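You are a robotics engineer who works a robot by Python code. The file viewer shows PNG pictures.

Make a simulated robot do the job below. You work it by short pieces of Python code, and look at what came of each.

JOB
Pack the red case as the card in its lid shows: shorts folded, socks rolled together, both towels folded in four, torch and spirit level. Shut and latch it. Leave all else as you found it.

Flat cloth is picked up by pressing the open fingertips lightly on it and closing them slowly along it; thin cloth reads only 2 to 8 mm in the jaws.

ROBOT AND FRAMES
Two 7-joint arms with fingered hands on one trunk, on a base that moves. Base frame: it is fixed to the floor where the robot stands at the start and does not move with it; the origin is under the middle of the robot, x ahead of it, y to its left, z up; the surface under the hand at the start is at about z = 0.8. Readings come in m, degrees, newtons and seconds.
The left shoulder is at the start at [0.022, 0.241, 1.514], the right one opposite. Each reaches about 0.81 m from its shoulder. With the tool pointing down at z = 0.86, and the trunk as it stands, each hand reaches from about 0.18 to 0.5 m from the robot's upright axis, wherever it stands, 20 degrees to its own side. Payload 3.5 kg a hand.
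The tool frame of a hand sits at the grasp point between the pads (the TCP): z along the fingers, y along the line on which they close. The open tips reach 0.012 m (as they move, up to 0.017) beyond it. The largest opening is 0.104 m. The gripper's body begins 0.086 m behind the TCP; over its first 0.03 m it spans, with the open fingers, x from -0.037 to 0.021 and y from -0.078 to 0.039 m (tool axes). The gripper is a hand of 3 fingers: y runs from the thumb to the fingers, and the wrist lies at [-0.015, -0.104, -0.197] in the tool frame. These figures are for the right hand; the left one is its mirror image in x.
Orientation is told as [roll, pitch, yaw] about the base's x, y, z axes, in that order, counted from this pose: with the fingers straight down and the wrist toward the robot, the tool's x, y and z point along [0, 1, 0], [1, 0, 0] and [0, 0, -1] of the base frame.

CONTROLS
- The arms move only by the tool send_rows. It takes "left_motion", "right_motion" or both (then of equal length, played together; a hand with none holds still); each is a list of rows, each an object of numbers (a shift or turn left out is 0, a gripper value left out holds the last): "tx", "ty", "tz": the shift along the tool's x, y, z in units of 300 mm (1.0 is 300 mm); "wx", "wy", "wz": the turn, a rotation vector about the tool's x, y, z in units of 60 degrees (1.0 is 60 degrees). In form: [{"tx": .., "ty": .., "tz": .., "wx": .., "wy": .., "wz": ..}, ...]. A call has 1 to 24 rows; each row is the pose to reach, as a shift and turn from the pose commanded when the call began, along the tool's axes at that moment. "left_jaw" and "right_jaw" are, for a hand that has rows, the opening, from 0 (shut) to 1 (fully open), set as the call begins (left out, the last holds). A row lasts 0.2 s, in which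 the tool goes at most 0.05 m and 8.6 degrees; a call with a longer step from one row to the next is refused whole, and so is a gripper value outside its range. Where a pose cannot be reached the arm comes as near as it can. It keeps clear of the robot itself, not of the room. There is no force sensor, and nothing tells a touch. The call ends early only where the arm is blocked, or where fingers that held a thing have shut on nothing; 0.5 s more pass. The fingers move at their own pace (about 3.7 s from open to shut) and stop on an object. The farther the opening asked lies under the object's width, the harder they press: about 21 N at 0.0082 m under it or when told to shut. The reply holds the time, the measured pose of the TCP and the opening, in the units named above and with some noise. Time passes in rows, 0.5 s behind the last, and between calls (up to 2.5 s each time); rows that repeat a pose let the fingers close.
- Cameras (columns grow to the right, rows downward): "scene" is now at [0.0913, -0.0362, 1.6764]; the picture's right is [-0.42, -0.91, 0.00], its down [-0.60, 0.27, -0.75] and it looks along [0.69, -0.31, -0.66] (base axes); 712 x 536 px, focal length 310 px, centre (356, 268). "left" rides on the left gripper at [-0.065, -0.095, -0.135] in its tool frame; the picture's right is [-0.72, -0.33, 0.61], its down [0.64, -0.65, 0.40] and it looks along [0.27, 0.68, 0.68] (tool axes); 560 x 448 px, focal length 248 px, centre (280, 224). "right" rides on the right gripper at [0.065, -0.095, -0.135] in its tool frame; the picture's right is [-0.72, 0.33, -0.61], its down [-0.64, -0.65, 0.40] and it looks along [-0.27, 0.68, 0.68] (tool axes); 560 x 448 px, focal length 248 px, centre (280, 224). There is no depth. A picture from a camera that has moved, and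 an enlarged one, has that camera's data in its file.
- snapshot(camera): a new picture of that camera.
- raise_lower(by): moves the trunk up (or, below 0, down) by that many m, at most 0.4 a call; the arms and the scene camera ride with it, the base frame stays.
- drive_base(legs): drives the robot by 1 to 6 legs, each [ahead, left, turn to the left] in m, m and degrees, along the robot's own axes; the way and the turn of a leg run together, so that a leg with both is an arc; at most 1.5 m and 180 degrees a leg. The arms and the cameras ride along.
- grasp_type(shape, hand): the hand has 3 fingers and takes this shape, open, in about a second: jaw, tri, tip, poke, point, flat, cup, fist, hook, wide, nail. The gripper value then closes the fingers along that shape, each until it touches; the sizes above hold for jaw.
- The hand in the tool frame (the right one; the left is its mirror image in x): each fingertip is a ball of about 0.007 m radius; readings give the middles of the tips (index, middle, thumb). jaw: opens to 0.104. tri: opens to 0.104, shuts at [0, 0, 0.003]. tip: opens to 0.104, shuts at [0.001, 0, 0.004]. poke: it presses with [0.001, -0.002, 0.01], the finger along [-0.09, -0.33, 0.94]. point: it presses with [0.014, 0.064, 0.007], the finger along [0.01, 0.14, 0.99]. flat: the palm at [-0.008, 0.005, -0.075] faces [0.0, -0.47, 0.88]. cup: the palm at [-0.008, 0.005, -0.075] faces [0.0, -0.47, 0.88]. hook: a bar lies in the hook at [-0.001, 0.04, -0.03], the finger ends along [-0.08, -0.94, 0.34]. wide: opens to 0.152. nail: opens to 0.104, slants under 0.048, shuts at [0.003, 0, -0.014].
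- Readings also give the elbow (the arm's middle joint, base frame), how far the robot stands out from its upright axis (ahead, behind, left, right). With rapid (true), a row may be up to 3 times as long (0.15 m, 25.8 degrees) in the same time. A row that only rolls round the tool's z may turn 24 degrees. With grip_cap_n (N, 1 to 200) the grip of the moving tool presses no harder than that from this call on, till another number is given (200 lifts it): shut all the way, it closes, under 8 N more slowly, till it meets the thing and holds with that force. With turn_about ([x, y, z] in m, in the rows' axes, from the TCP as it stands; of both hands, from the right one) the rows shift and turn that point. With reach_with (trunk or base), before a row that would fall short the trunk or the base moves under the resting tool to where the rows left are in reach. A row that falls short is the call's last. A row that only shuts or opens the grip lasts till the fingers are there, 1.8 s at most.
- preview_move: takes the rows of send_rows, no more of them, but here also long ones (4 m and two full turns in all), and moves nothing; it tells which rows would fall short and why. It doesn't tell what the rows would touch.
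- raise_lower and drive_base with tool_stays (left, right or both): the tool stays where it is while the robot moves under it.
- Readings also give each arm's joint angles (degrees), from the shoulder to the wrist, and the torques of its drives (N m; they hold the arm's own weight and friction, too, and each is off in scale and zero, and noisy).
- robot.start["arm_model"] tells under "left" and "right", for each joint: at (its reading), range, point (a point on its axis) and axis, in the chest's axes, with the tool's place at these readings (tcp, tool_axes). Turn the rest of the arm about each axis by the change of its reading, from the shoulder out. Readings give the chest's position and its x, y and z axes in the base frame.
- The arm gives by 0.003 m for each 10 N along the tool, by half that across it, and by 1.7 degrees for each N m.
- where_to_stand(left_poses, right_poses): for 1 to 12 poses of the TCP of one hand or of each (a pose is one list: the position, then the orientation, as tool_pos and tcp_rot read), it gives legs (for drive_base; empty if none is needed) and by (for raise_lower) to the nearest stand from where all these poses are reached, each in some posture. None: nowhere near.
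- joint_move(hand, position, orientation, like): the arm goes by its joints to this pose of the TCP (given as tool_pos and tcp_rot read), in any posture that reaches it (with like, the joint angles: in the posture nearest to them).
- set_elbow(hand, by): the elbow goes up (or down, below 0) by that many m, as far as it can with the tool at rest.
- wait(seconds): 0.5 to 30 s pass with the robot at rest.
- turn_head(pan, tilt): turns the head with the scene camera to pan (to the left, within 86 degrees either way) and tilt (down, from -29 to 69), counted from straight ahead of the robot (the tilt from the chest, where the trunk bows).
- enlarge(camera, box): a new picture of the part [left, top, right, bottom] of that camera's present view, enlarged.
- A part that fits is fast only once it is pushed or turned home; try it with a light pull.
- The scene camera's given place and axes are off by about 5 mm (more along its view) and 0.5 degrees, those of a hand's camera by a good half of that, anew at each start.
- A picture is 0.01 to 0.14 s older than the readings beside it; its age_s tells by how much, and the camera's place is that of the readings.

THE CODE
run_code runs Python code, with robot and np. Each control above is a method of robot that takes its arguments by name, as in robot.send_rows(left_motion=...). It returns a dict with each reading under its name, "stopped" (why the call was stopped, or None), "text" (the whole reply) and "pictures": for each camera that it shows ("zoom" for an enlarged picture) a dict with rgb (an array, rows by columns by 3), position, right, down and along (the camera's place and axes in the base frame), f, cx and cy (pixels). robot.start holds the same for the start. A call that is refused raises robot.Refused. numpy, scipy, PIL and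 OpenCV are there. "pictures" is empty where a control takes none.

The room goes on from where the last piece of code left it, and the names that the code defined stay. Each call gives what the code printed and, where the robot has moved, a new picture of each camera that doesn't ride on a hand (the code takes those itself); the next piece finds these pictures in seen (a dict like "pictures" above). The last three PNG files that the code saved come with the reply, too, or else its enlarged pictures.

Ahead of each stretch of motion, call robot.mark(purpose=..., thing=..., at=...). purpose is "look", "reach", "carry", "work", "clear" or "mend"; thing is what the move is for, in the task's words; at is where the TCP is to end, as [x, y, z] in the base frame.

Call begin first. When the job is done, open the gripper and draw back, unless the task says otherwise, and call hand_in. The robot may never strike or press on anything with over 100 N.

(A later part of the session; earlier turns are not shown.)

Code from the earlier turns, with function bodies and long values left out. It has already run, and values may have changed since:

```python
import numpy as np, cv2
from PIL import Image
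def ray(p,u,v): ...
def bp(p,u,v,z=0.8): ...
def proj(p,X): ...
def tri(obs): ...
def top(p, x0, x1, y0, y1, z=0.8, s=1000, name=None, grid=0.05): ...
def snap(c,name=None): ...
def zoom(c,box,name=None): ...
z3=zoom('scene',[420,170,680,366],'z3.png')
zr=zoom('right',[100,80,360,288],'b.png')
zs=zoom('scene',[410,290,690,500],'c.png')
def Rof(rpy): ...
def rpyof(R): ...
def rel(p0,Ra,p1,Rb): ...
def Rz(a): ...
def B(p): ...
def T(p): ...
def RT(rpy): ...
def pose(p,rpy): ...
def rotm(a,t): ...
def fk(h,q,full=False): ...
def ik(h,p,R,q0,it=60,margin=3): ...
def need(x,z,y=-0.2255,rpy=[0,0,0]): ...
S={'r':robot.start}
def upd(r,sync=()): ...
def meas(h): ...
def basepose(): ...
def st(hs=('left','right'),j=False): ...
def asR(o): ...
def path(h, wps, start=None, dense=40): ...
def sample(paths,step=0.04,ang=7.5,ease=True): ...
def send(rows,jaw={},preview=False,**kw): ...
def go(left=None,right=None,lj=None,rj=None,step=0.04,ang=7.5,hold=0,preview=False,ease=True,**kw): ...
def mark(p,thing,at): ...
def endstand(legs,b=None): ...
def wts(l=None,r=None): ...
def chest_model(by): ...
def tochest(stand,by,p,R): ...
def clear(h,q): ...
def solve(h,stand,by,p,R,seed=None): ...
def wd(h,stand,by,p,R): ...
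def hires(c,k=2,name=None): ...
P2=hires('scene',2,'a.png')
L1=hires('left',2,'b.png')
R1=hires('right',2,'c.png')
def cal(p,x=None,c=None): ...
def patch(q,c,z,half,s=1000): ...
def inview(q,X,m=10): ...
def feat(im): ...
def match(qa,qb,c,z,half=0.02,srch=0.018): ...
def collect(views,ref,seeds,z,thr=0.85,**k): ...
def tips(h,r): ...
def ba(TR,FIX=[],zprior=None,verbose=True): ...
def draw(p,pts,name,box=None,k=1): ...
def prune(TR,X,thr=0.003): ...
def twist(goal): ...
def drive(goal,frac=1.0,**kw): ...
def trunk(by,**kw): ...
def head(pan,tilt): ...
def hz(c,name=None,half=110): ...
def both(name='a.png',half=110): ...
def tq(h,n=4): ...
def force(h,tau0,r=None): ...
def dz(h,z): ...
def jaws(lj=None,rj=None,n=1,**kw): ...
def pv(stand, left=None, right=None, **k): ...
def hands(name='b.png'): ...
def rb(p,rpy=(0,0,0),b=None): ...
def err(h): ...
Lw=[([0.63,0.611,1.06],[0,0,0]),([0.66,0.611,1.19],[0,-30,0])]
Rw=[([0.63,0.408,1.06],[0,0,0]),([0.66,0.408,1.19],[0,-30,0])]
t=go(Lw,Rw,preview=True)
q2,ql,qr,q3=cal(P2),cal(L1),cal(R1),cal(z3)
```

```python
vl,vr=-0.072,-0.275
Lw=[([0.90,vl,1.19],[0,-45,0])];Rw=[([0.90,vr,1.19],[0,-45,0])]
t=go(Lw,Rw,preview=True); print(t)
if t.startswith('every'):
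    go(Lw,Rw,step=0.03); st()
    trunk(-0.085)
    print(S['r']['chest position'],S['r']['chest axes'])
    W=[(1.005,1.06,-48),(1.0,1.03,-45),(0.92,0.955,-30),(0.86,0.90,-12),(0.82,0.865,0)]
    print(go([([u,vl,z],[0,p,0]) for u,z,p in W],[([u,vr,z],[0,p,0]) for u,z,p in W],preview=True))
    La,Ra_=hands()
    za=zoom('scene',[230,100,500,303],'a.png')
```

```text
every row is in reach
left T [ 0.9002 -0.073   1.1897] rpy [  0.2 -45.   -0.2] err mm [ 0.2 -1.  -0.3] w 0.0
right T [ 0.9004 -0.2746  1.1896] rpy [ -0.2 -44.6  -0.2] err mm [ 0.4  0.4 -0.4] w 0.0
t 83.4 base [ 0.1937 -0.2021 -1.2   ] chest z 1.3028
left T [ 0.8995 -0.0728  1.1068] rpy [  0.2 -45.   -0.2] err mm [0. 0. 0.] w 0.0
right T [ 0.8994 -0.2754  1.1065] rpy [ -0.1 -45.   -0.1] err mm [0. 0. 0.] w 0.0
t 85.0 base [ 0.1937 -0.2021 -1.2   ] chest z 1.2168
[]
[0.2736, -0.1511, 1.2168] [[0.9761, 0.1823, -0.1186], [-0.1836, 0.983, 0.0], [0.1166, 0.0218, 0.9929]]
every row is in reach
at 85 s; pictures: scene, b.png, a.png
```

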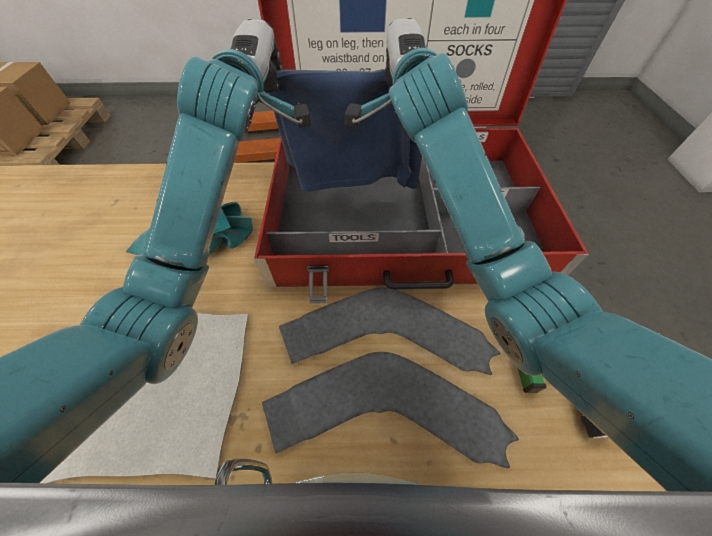

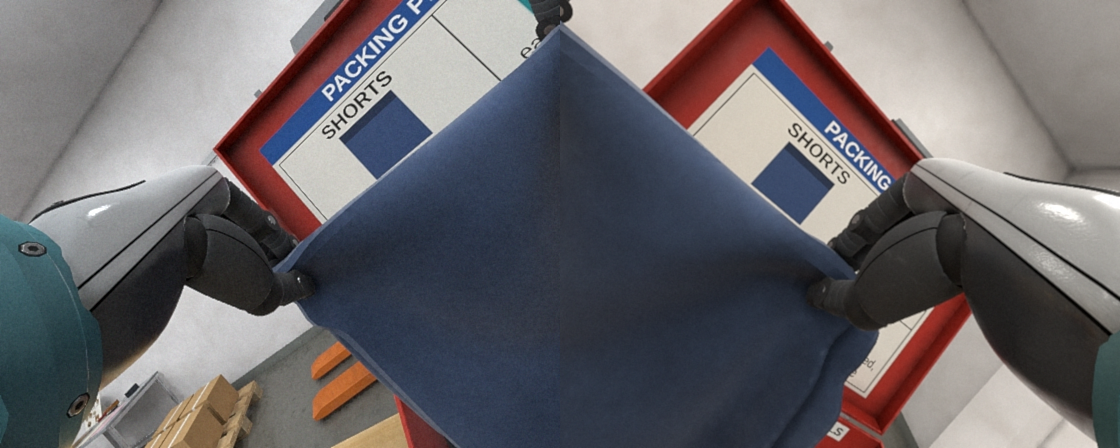

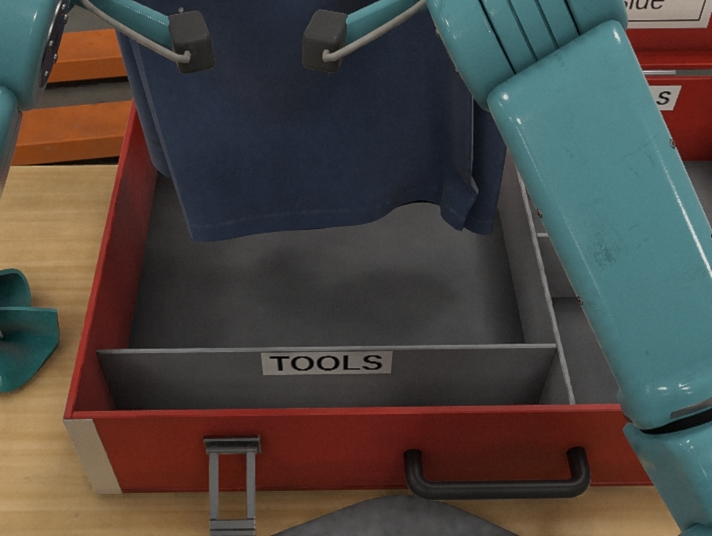

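```python
W=[(1.012,1.07,-48),(1.008,1.045,-47),(0.97,1.01,-40)]
go([([u,vl,z],[0,p,0]) for u,z,p in W],[([u,vr,z],[0,p,0]) for u,z,p in W],step=0.02); st()
La,Ra_=hands()
za=zoom('scene',[240,100,480,280],'a.png')
```

```text
left T [ 0.9707 -0.0725  1.0085] rpy [  0.1 -40.   -0. ] err mm [ 0.7 -0.5 -1.5] w 0.0
right T [ 0.97   -0.2745  1.008 ] rpy [ -0.2 -40.    0.3] err mm [-0.   0.5 -2. ] w 0.0
t 89.1 base [ 0.1937 -0.2021 -1.2   ] chest z 1.2168
at 89 s; pictures: scene, b.png, a.png
```

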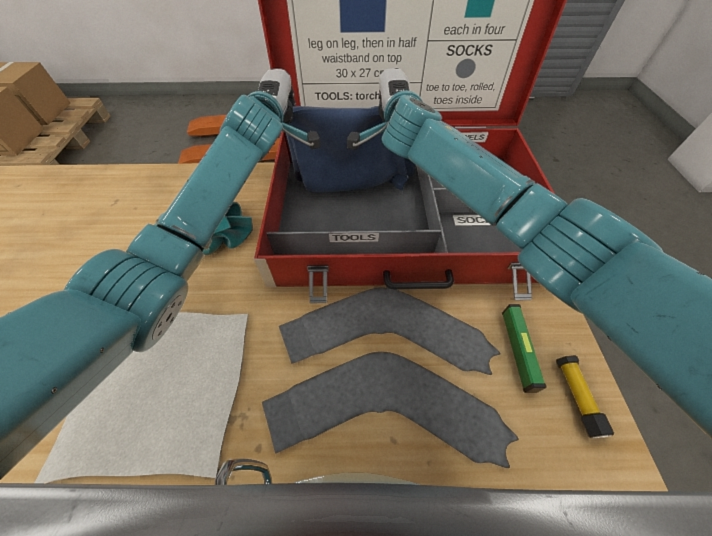

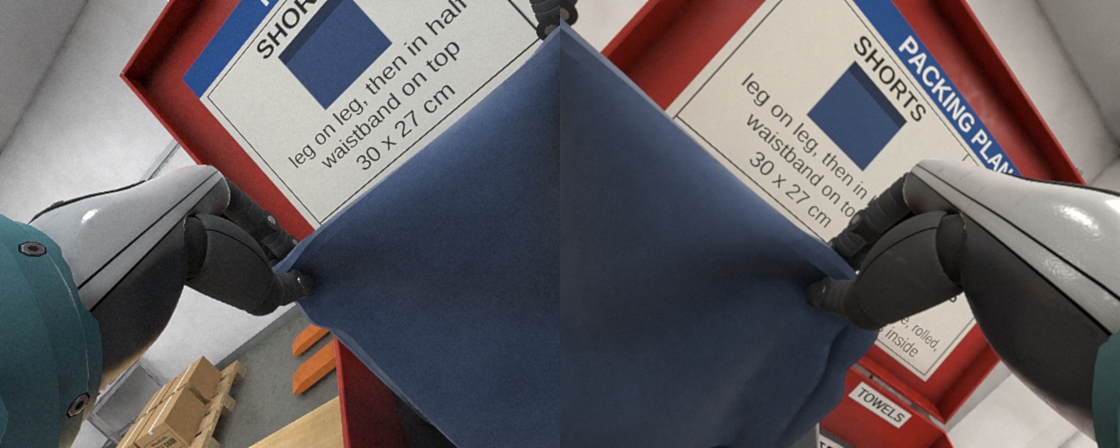

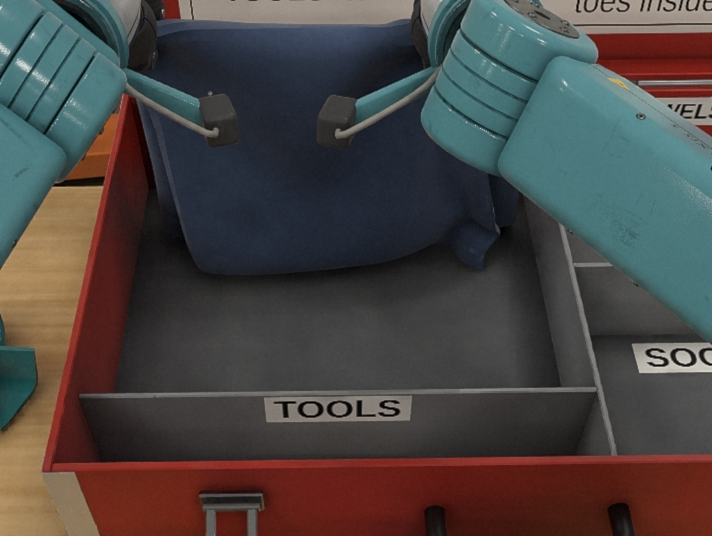

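```python
za=zoom('scene',[360,150,430,203],'a.png'); za['cam']='scene'
zb=zoom('right',[100,340,260,448],'b.png')
print(bp(cal(za),440,400,0.808))
```

```text
[ 0.9588 -0.3325  0.808 ]
at 90 s; pictures: a.png, b.png
```

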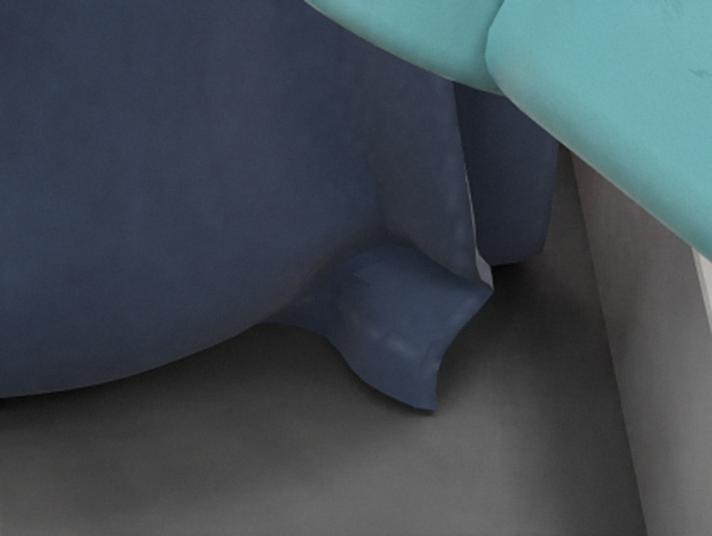

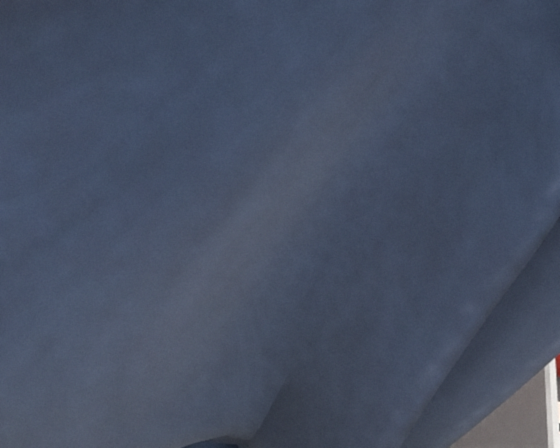

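```python
mark('mend','shorts',[0.96,vl,1.02])
def two(W,**k): return go([([u,vl,z],[0,p,0]) for u,z,p in W],[([u,vr,z],[0,p,0]) for u,z,p in W],**k)
W=[(1.0,1.06,-48),(1.035,1.068,-55)]
t=two(W,preview=True); print(t)
if t.startswith('every'):
    two(W,step=0.02); st(); za=zoom('scene',[280,110,440,230],'a.png')
    two([(1.0,1.052,-48),(0.955,1.025,-40)],step=0.025); st(); za=zoom('scene',[280,110,440,230],'b.png')
```

```text
right hand would fall short: row 3 (row 3: the arm is stretched; short by 0.013 m and 2.0 degrees; the last pose is in reach with the trunk moved by -0.15 m; with reach_with the robot looks for a place from which the rows are in reach)
at 90 s; pictures: scene
```

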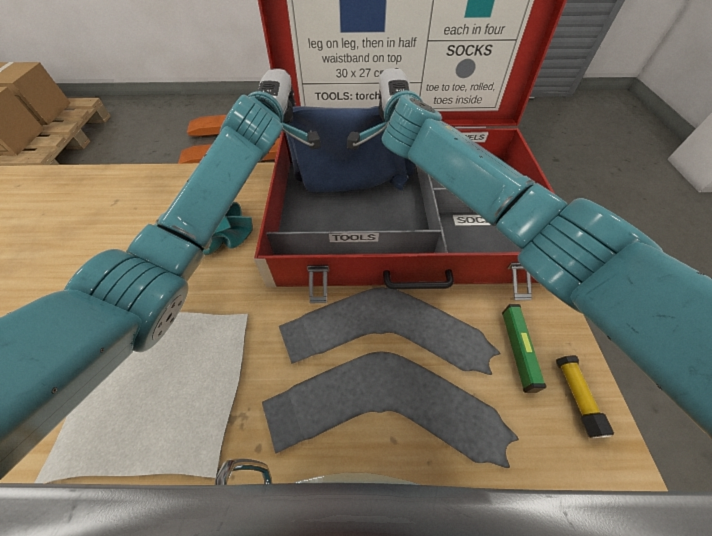

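```python
for W in ([(1.0,1.06,-44),(1.028,1.068,-46)],[(1.0,1.06,-44),(1.022,1.068,-46)],[(1.0,1.06,-44),(1.016,1.068,-47)]):
    t=two(W,preview=True); print(t[:100])
    if t.startswith('every'):
        two(W,step=0.02); st(); za=zoom('scene',[280,110,440,230],'a.png')
        two([(0.985,1.055,-44),(0.95,1.035,-40)],step=0.02); st(); za=zoom('scene',[280,110,440,230],'b.png'); break
```

```text
right hand would fall short: row 3 (row 3: the arm is stretched; short by 0.007 m and 0.0 degrees; t
every row is in reach
left T [ 1.0228 -0.0721  1.0659] rpy [ -0.2 -46.1   0.2] err mm [ 0.8 -0.1 -2.1] w 0.0
right T [ 1.0222 -0.2742  1.0657] rpy [  0.1 -45.8  -0. ] err mm [ 0.2  0.8 -2.3] w 0.0
t 91.8 base [ 0.1937 -0.2021 -1.2   ] chest z 1.2166
left T [ 0.9505 -0.0722  1.0331] rpy [ -0.1 -40.    0.2] err mm [ 0.5 -0.2 -1.9] w 0.0
right T [ 0.9509 -0.2756  1.0329] rpy [  0.1 -40.2   0.1] err mm [ 0.9 -0.6 -2.1] w 0.0
t 94.1 base [ 0.1937 -0.2021 -1.2   ] chest z 1.2177
at 94 s; pictures: scene, a.png, b.png
```

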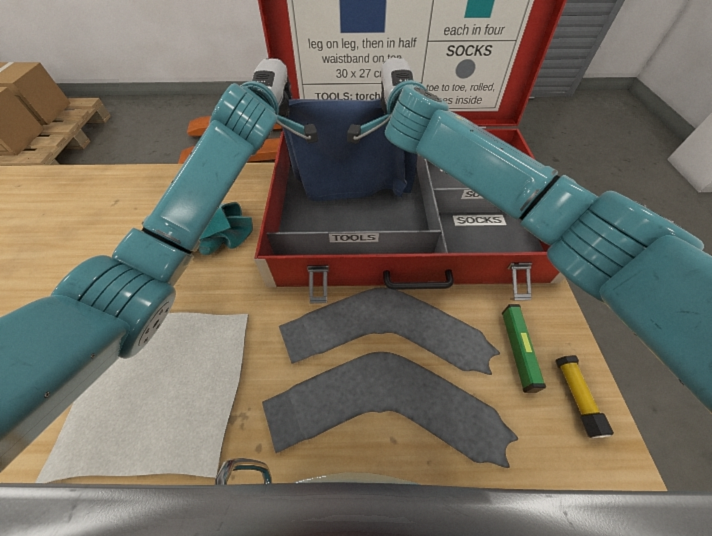

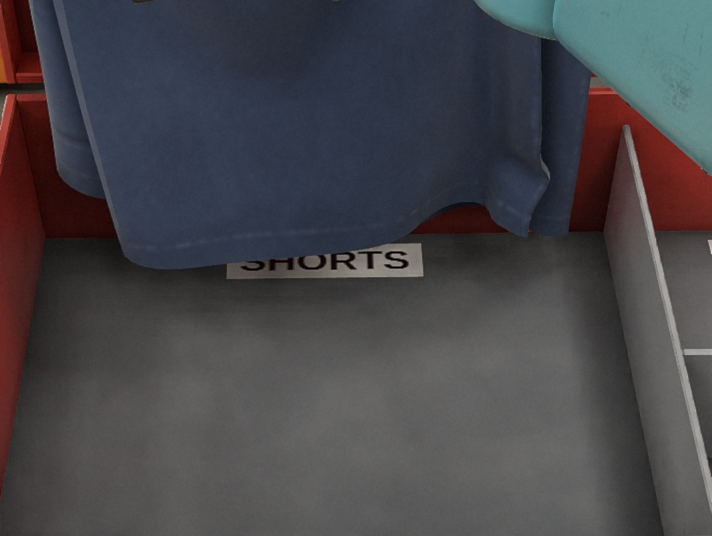

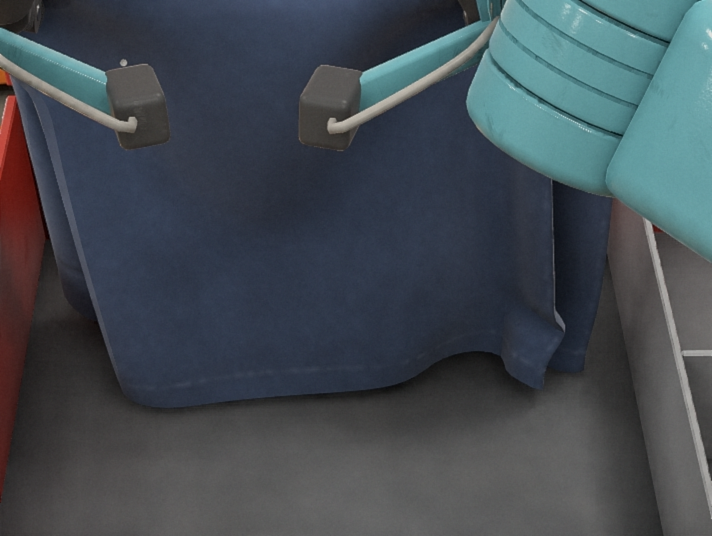

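```python
W=[(0.98,1.048,-44),(1.02,1.048,-47),(1.02,1.037,-47)]
t=two(W,preview=True); print(t[:100])
if t.startswith('every'):
    two(W,step=0.03); st(); za=zoom('scene',[280,110,440,230],'a.png')
    mark('carry','shorts',[0.82,vl,0.86])
    two([(0.975,1.018,-44),(0.94,0.992,-38)],step=0.025,ease=False); st(); za=zoom('scene',[280,120,440,240],'b.png')
```

```text
right hand would fall short: row 3 (row 3: the arm is stretched; short by 0.004 m and 0.0 degrees; t
at 96 s; pictures: scene
```

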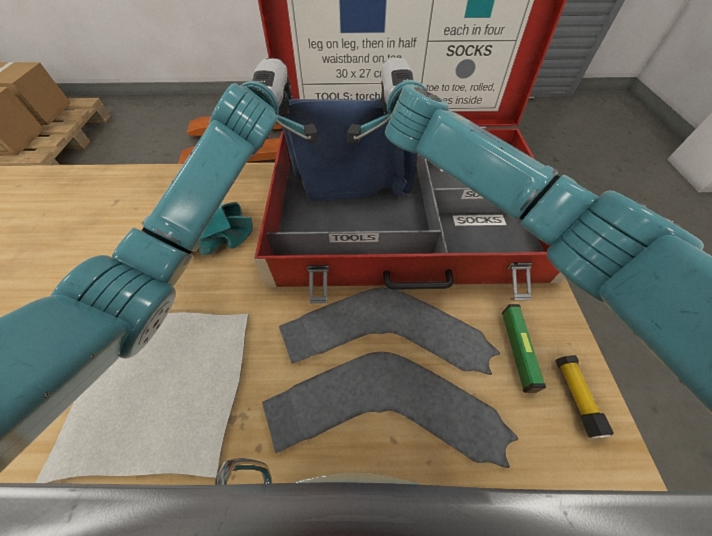

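```python
W=[(0.98,1.048,-42),(1.014,1.048,-43),(1.014,1.036,-43)]
t=two(W,preview=True); print(t[:100])
if t.startswith('every'):
    two(W,step=0.03); st(); za=zoom('scene',[280,110,440,230],'a.png')
    mark('carry','shorts',[0.82,vl,0.86])
    two([(0.972,1.017,-42),(0.938,0.992,-38)],step=0.025,ease=False); st(); za=zoom('scene',[280,120,440,240],'b.png')
```

```text
every row is in reach
left T [ 1.0145 -0.0713  1.0345] rpy [ -0.2 -42.8   0.3] err mm [ 0.5  0.7 -1.5] w 0.0
right T [ 1.0143 -0.2748  1.034 ] rpy [  0.1 -43.    0.1] err mm [ 0.3  0.2 -2. ] w 0.0
t 98.1 base [ 0.1937 -0.2021 -1.2   ] chest z 1.2177
left T [ 0.938  -0.0718  0.9907] rpy [ -0.1 -38.2   0.3] err mm [ 0.   0.2 -1.3] w 0.0
right T [ 0.9384 -0.2752  0.9894] rpy [  0.1 -38.   -0.2] err mm [ 0.4 -0.2 -2.6] w 0.0
t 99.4 base [ 0.1937 -0.2021 -1.2   ] chest z 1.2174
at 99 s; pictures: scene, a.png, b.png
```

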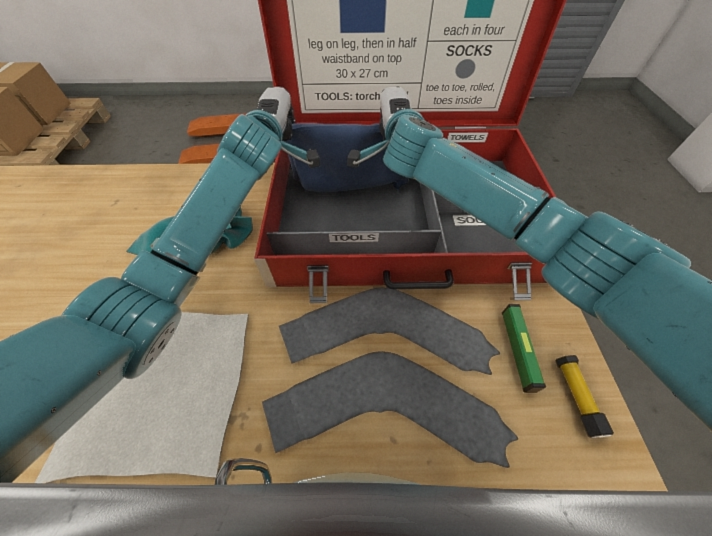

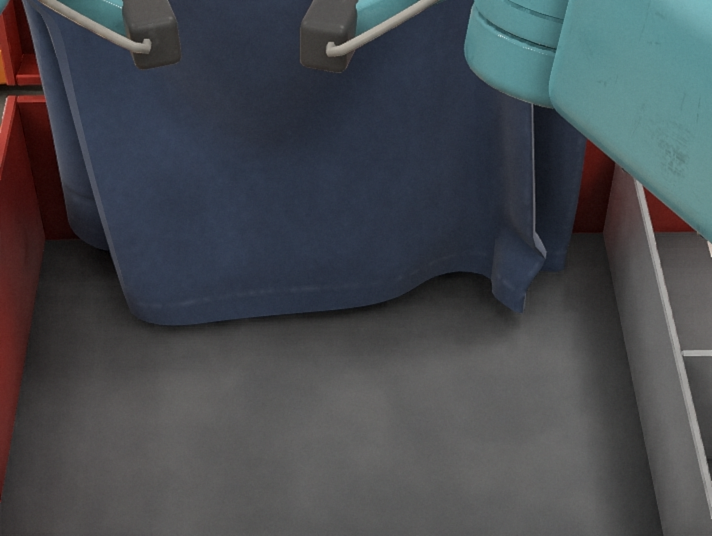

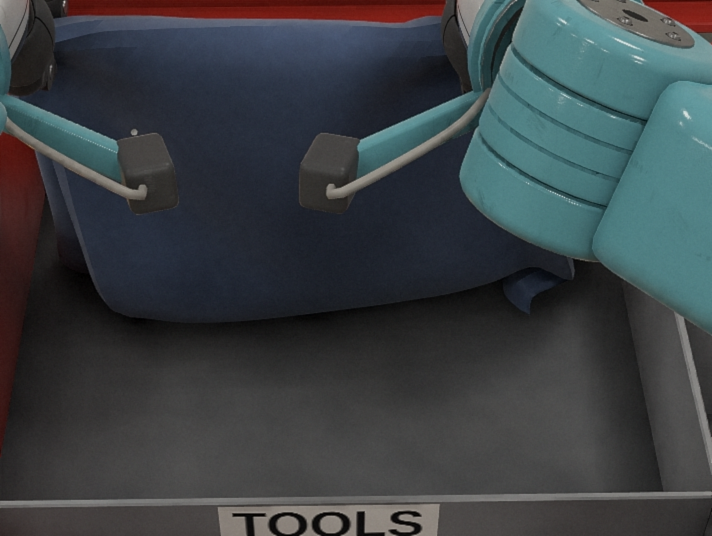

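```python
W=[(0.875,0.94,-25),(0.83,0.895,-10),(0.808,0.862,0)]
t=two(W,preview=True); print(t[:100])
if t.startswith('every'):
    two(W,step=0.02); st(); La,Ra_=hands(); za=zoom('scene',[240,110,480,290],'a.png')
```

```text
every row is in reach
left T [ 0.8085 -0.0723  0.8609] rpy [-0.1 -0.1  0.2] err mm [ 0.5 -0.3 -1.1] w 0.0
right T [ 0.8088 -0.2755  0.8608] rpy [0.1 0.  0.1] err mm [ 0.8 -0.5 -1.2] w 0.0
t 102.8 base [ 0.1937 -0.2021 -1.2   ] chest z 1.2182
at 103 s; pictures: scene, b.png, a.png
```

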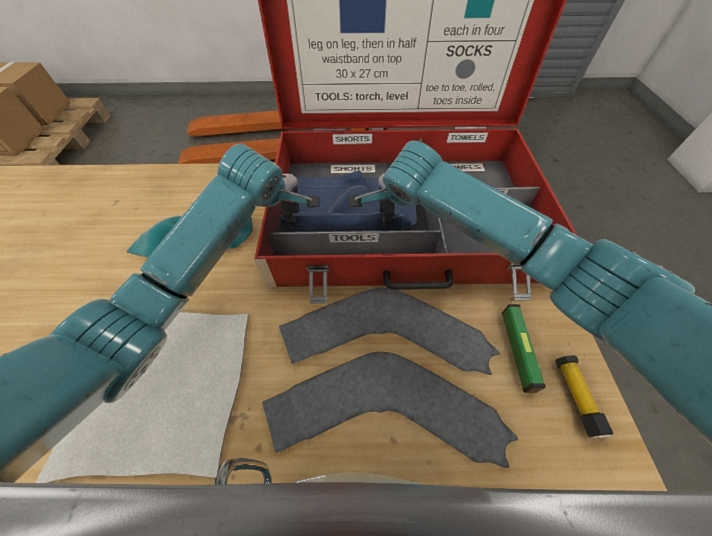

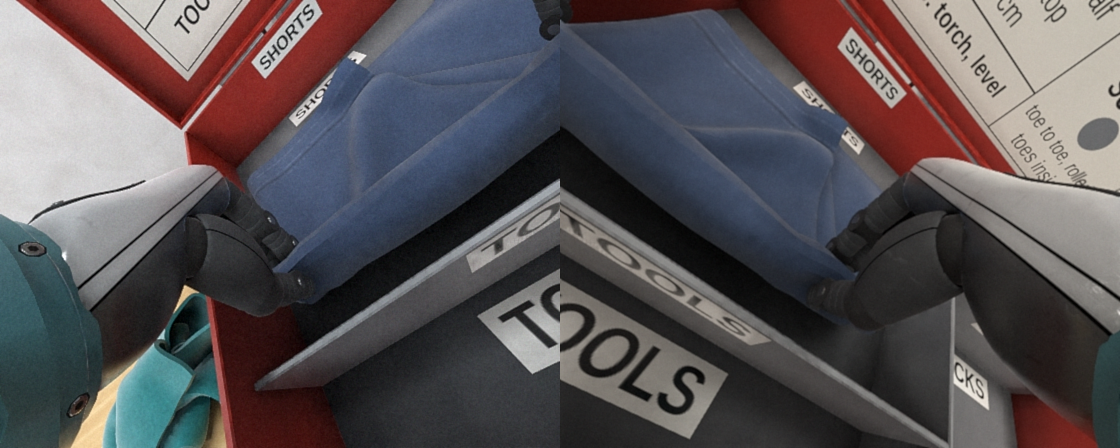

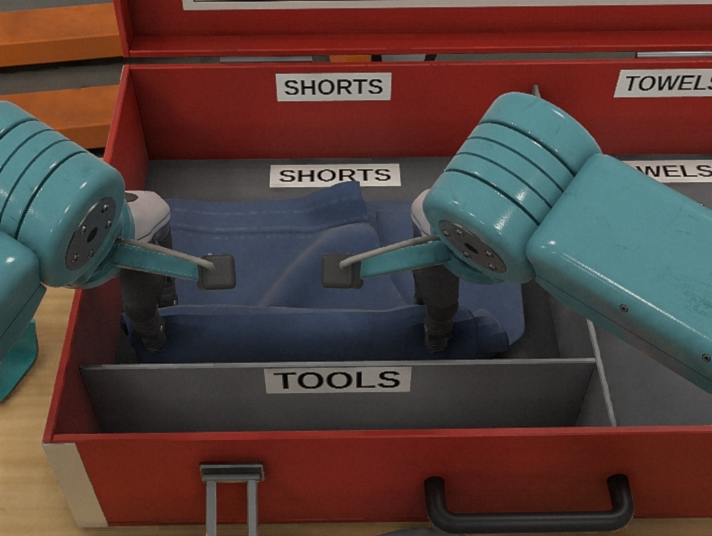

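```python
two([(0.803,0.853,0)])
mark('clear','shorts',[0.78,vl,0.98])
jaws(0.03,0.03); st(); hands('c.png')
go([([0.803,vl,0.90],None),([0.74,vl+0.03,1.0],[0,-10,0])],[([0.803,vr,0.90],None),([0.74,vr-0.06,1.0],[0,-10,0])],step=0.03); st()
La,Ra_=hands(); za=zoom('scene',[240,110,480,290],'a.png')
```

```text
left T [ 0.8035 -0.0722  0.8518] rpy [-0.1 -0.2  0.2] err mm [ 0.5 -0.2 -1.2] w 0.0319
right T [ 0.8033 -0.2753  0.8518] rpy [0.2 0.  0.2] err mm [ 0.3 -0.3 -1.2] w 0.03
t 104.6 base [ 0.1937 -0.2021 -1.2   ] chest z 1.2182
left T [ 0.7402 -0.0422  0.9989] rpy [ -0.2 -10.1   0.2] err mm [ 0.2 -0.2 -1.1] w 0.0319
right T [ 0.7408 -0.3359  0.9988] rpy [ -0.  -10.    0.3] err mm [ 0.8 -0.9 -1.2] w 0.0298
t 106.6 base [ 0.1937 -0.2021 -1.2   ] chest z 1.2179
at 107 s; pictures: scene, c.png, b.png, a.png
```

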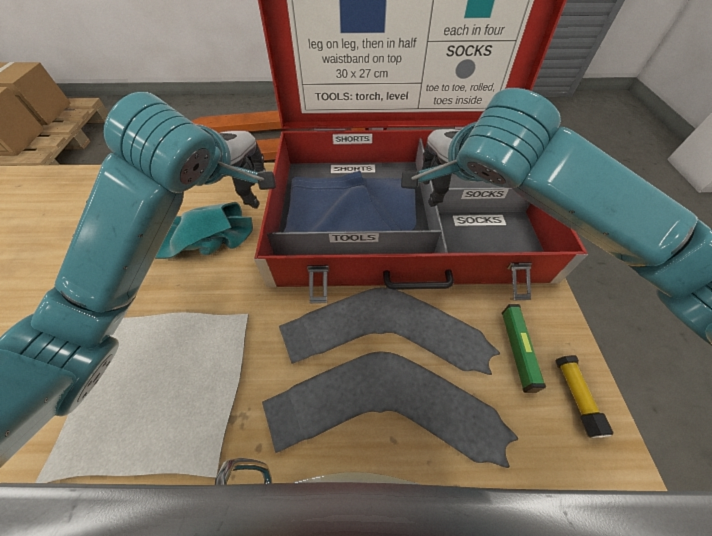

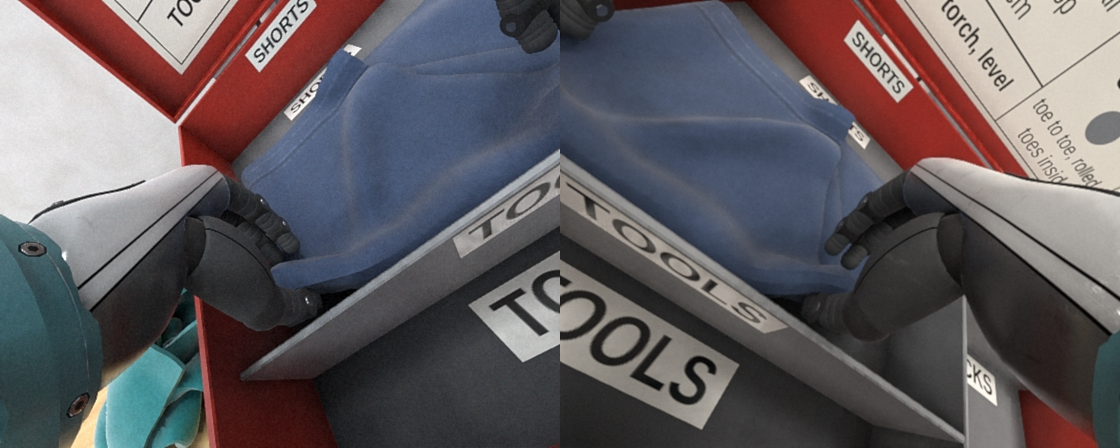

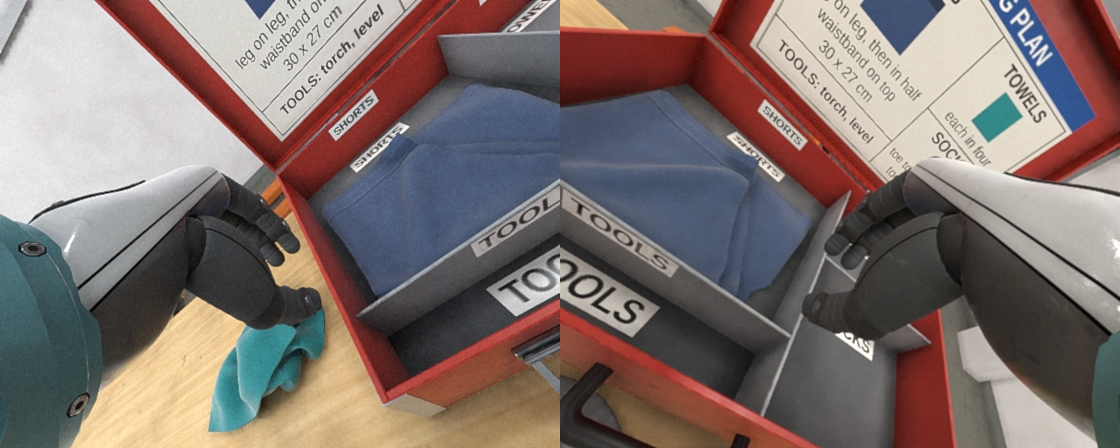

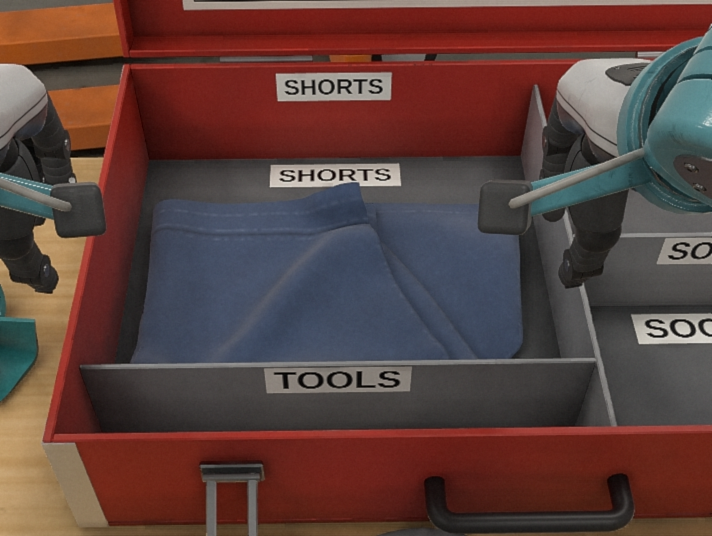

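```python
P8=hires('scene',2)
top(cal(P8),0.30,0.72,-0.66,0.02,z=0.804,s=1700,name='a.png',grid=0.05)
pts=[([0.385,-0.43],62),([0.43,-0.34],62),([0.475,-0.25],85),([0.45,-0.16],111),([0.42,-0.08],111)]
for by in (-0.1,-0.2,-0.3):
  for s in [(0.0,-0.25,0),(0.05,-0.15,0),(0.0,-0.1,0),(0.05,-0.4,30),(0.05,-0.3,20),(0.1,-0.45,45)]:
    o=''
    for p,y in pts:
        ok=[pt for pt in (-45,0,45,60,75) if solve('right',s,by,[p[0],p[1],0.83],[0,pt,y])[0] is not None]
        o+=' | %s'%('--' if not ok else '%d..%d(%d)'%(ok[0],ok[-1],len(ok)))
    print(by,s,o)
```

```text
-0.1 (0.0, -0.25, 0)  | 0..45(2) | 0..0(1) | -- | -- | --
-0.1 (0.05, -0.15, 0)  | 0..60(3) | 0..45(2) | 0..0(1) | -- | --
-0.1 (0.0, -0.1, 0)  | 0..45(2) | 0..0(1) | -- | -- | --
-0.1 (0.05, -0.4, 30)  | -45..60(4) | -45..45(3) | 0..0(1) | -- | --
-0.1 (0.05, -0.3, 20)  | -45..60(4) | -45..45(3) | 0..0(1) | -- | --
-0.1 (0.1, -0.45, 45)  | -45..75(5) | -45..60(4) | -45..0(2) | 0..0(1) | --
-0.2 (0.0, -0.25, 0)  | -45..60(4) | -45..45(3) | 0..0(1) | -- | --
-0.2 (0.05, -0.15, 0)  | -45..75(5) | -45..75(5) | -45..60(4) | 0..60(3) | 0..0(1)
-0.2 (0.0, -0.1, 0)  | -45..75(5) | -45..60(4) | 0..45(2) | 0..60(3) | 0..45(2)
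-0.2 (0.05, -0.4, 30)  | -45..75(5) | -45..60(4) | -45..45(3) | 0..0(1) | 0..0(1)
-0.2 (0.05, -0.3, 20)  | -45..75(5) | -45..75(5) | -45..45(3) | 0..45(2) | 0..0(1)
-0.2 (0.1, -0.45, 45)  | -45..75(5) | -45..75(5) | -45..45(3) | -45..0(2) | -45..0(2)
-0.3 (0.0, -0.25, 0)  | -45..75(5) | -45..60(4) | -45..45(3) | 0..0(1) | 0..0(1)
-0.3 (0.05, -0.15, 0)  | -45..75(5) | -45..75(5) | -45..75(5) | -45..75(5) | -45..45(3)
-0.3 (0.0, -0.1, 0)  | -45..75(5) | -45..75(5) | -45..75(5) | -45..75(5) | -45..60(4)
-0.3 (0.05, -0.4, 30)  | -45..75(4) | -45..75(5) | -45..60(4) | -45..45(3) | -45..0(2)
-0.3 (0.05, -0.3, 20)  | -45..75(4) | -45..75(5) | -45..75(5) | -45..60(4) | -45..0(2)
-0.3 (0.1, -0.45, 45)  | -45..75(4) | -45..75(4) | -45..75(5) | -45..60(4) | -45..0(2)
at 107 s; pictures: a.png
```

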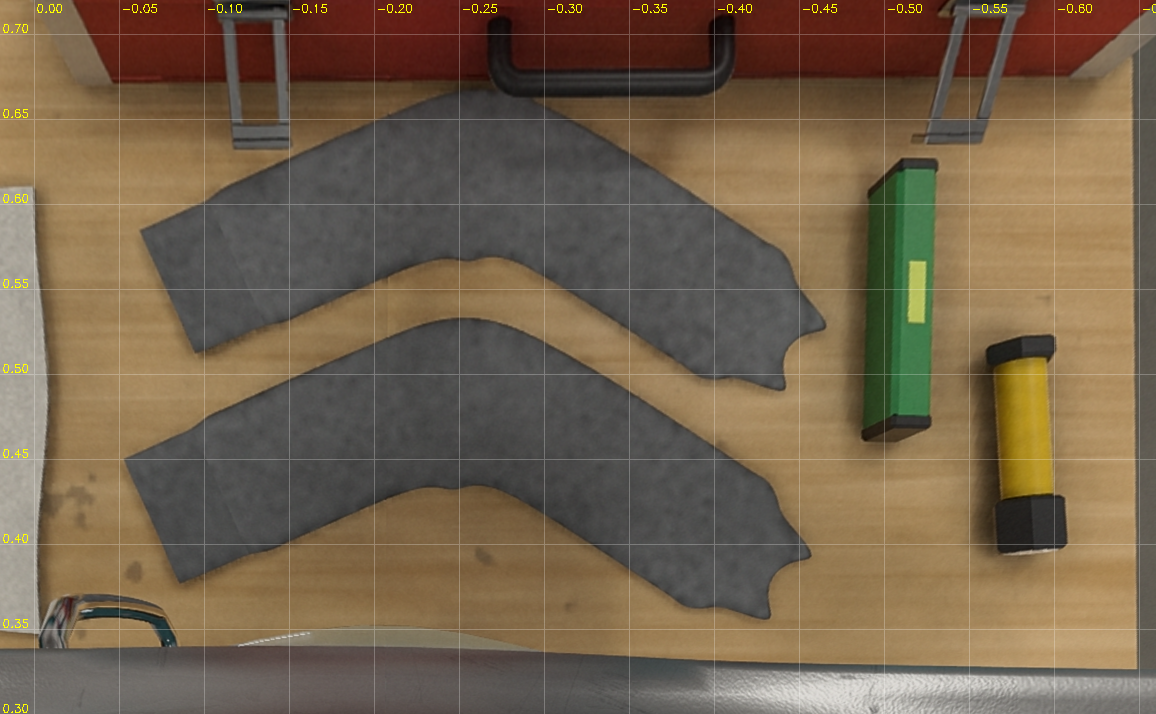

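```python
mark('reach','socks',[0.563,-0.116,0.813])
drive((0.02,-0.13,0))
sl=np.array([0.563,-0.116]); sr=np.array([0.543,-0.407])
Lw=[([*sl,0.88],[0,0,18]),([*sl,0.816],None)];Rw=[([*sr,0.88],[0,0,-25]),([*sr,0.816],None)]
t=go(Lw,Rw,preview=True); print(t)
if t.startswith('every'):
    go(Lw,Rw,lj=0.04,rj=0.04); st()
    go(dz('left',0.8115),dz('right',0.8115)); print(err('left'),err('right'))
    both('a.png',130)
```

```text
left T [0.5631 0.0432 0.9993] rpy [ -0.2 -10.2   1.5] err mm [0. 0. 0.] w 0.0319
right T [ 0.5702 -0.2505  0.9991] rpy [ -0.  -10.    1.6] err mm [0. 0. 0.] w 0.0298
t 108.5 base [ 0.0215 -0.129   0.2   ] chest z 1.2179
every row is in reach
left T [ 0.5638 -0.1171  0.8155] rpy [-0.1  0.  18. ] err mm [ 0.8 -1.1 -0.5] w 0.0397
right T [ 0.5433 -0.4071  0.8158] rpy [ -0.   -0.1 -25.1] err mm [ 0.3 -0.1 -0.2] w 0.0382
t 111.2 base [ 0.021  -0.1288  0.2   ] chest z 1.218
[ 1.1 -1.1  1.3] [ 0.4 -0.3  1.6]
at 112 s; pictures: scene, a.png
```

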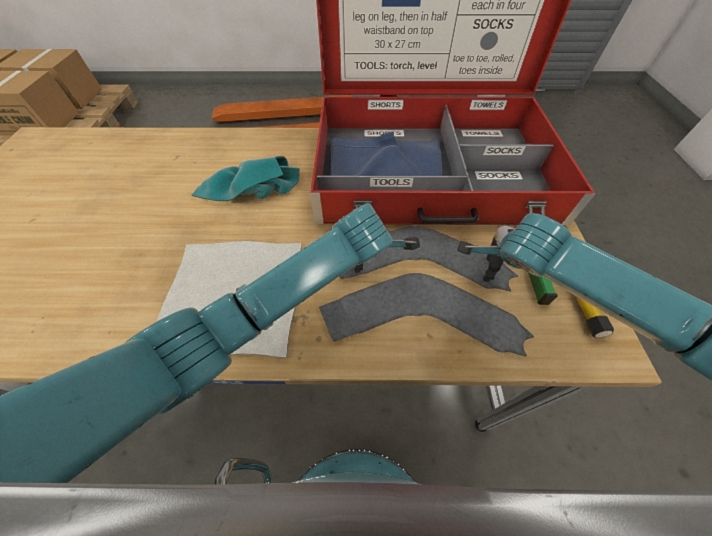

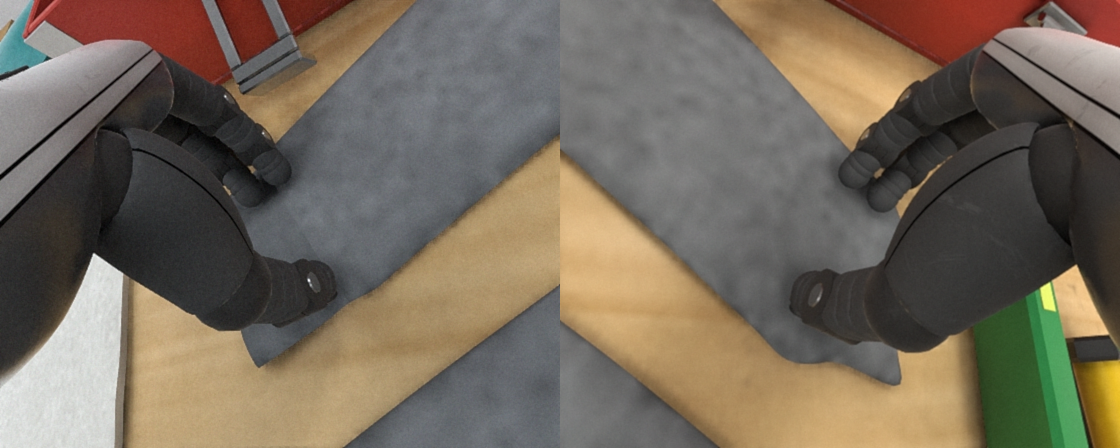

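```python
mark('carry','socks',[0.428,-0.107,0.82])
jaws(0,0,n=2,grip_cap_n=10); st(); both('a.png',130)
go([([0.55,-0.116,0.87],None),([0.52,-0.114,0.92],None)],[([0.53,-0.403,0.87],None),([0.50,-0.40,0.92],None)],step=0.025); st()
hands('b.png')
```

```text
left T [ 0.5641 -0.1174  0.814 ] rpy [-0.3 -0.1 18. ] err mm [ 1.1 -1.4  2.5] w 0.0
right T [ 0.5435 -0.407   0.814 ] rpy [  0.1  -0.2 -25.1] err mm [0.5 0.  2.5] w 0.0
t 114.5 base [ 0.021  -0.1288  0.2   ] chest z 1.2184
left T [ 0.5206 -0.1143  0.9201] rpy [-0.2  0.  18. ] err mm [ 0.6 -0.3  0.1] w 0.0
right T [ 0.5001 -0.4001  0.9197] rpy [  0.   -0.2 -25.1] err mm [ 0.1 -0.1 -0.3] w 0.0
t 116.2 base [ 0.021  -0.1288  0.2   ] chest z 1.218
at 116 s; pictures: scene, a.png, b.png
```

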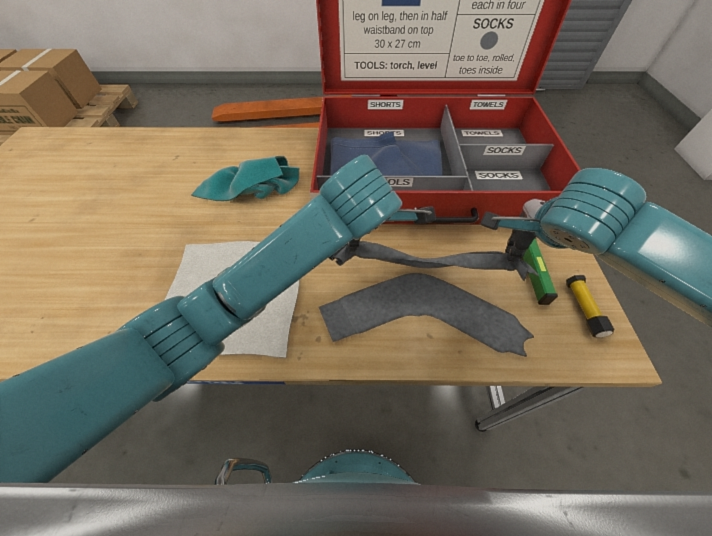

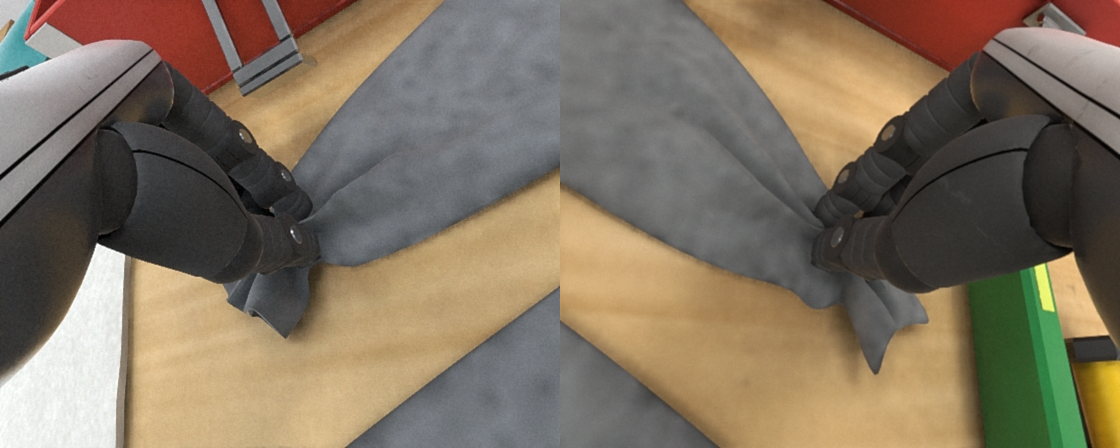

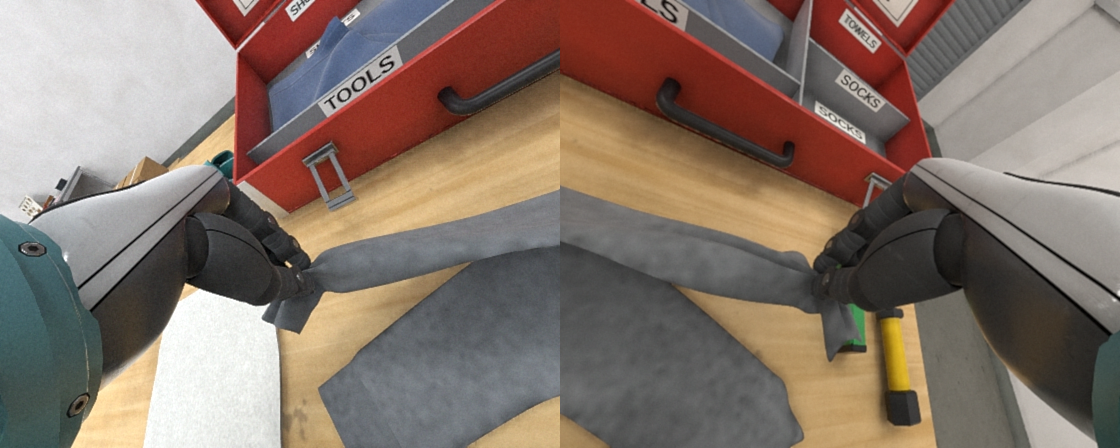

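```python
za=zoom('scene',[320,210,560,390],'a.png');za['cam']='scene'
zb=zoom('left',[280,120,560,344]);zc=zoom('right',[0,120,280,344]);Image.fromarray(np.hstack([zb['rgb'],zc['rgb']])).save('b.png')
```

```text
at 116 s; pictures: a.png, b.png
```

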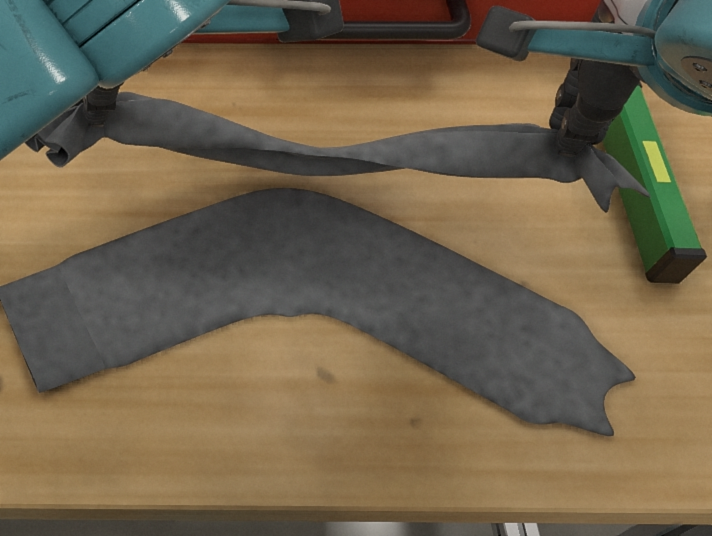

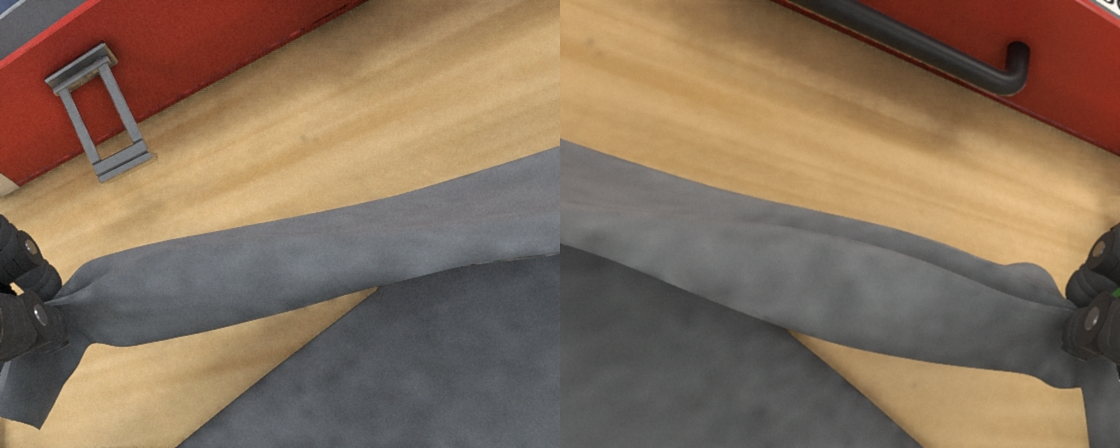

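```python
go([([0.465,-0.11,0.895],None),([0.428,-0.107,0.835],None)],[([0.445,-0.398,0.895],None),([0.408,-0.398,0.835],None)],step=0.02); st()
hands('b.png'); P9=hires('scene',2)
top(cal(P9),0.30,0.72,-0.66,0.02,z=0.808,s=1700,name='a.png',grid=0.05)
```

```text
left T [ 0.4287 -0.1078  0.8345] rpy [-0.1  0.  18. ] err mm [ 0.7 -0.8 -0.5] w 0.0
right T [ 0.4082 -0.3985  0.8347] rpy [ -0.   -0.1 -25.1] err mm [ 0.2 -0.5 -0.3] w 0.0
t 118.4 base [ 0.021  -0.1288  0.2   ] chest z 1.2178
at 119 s; pictures: scene, b.png, a.png
```

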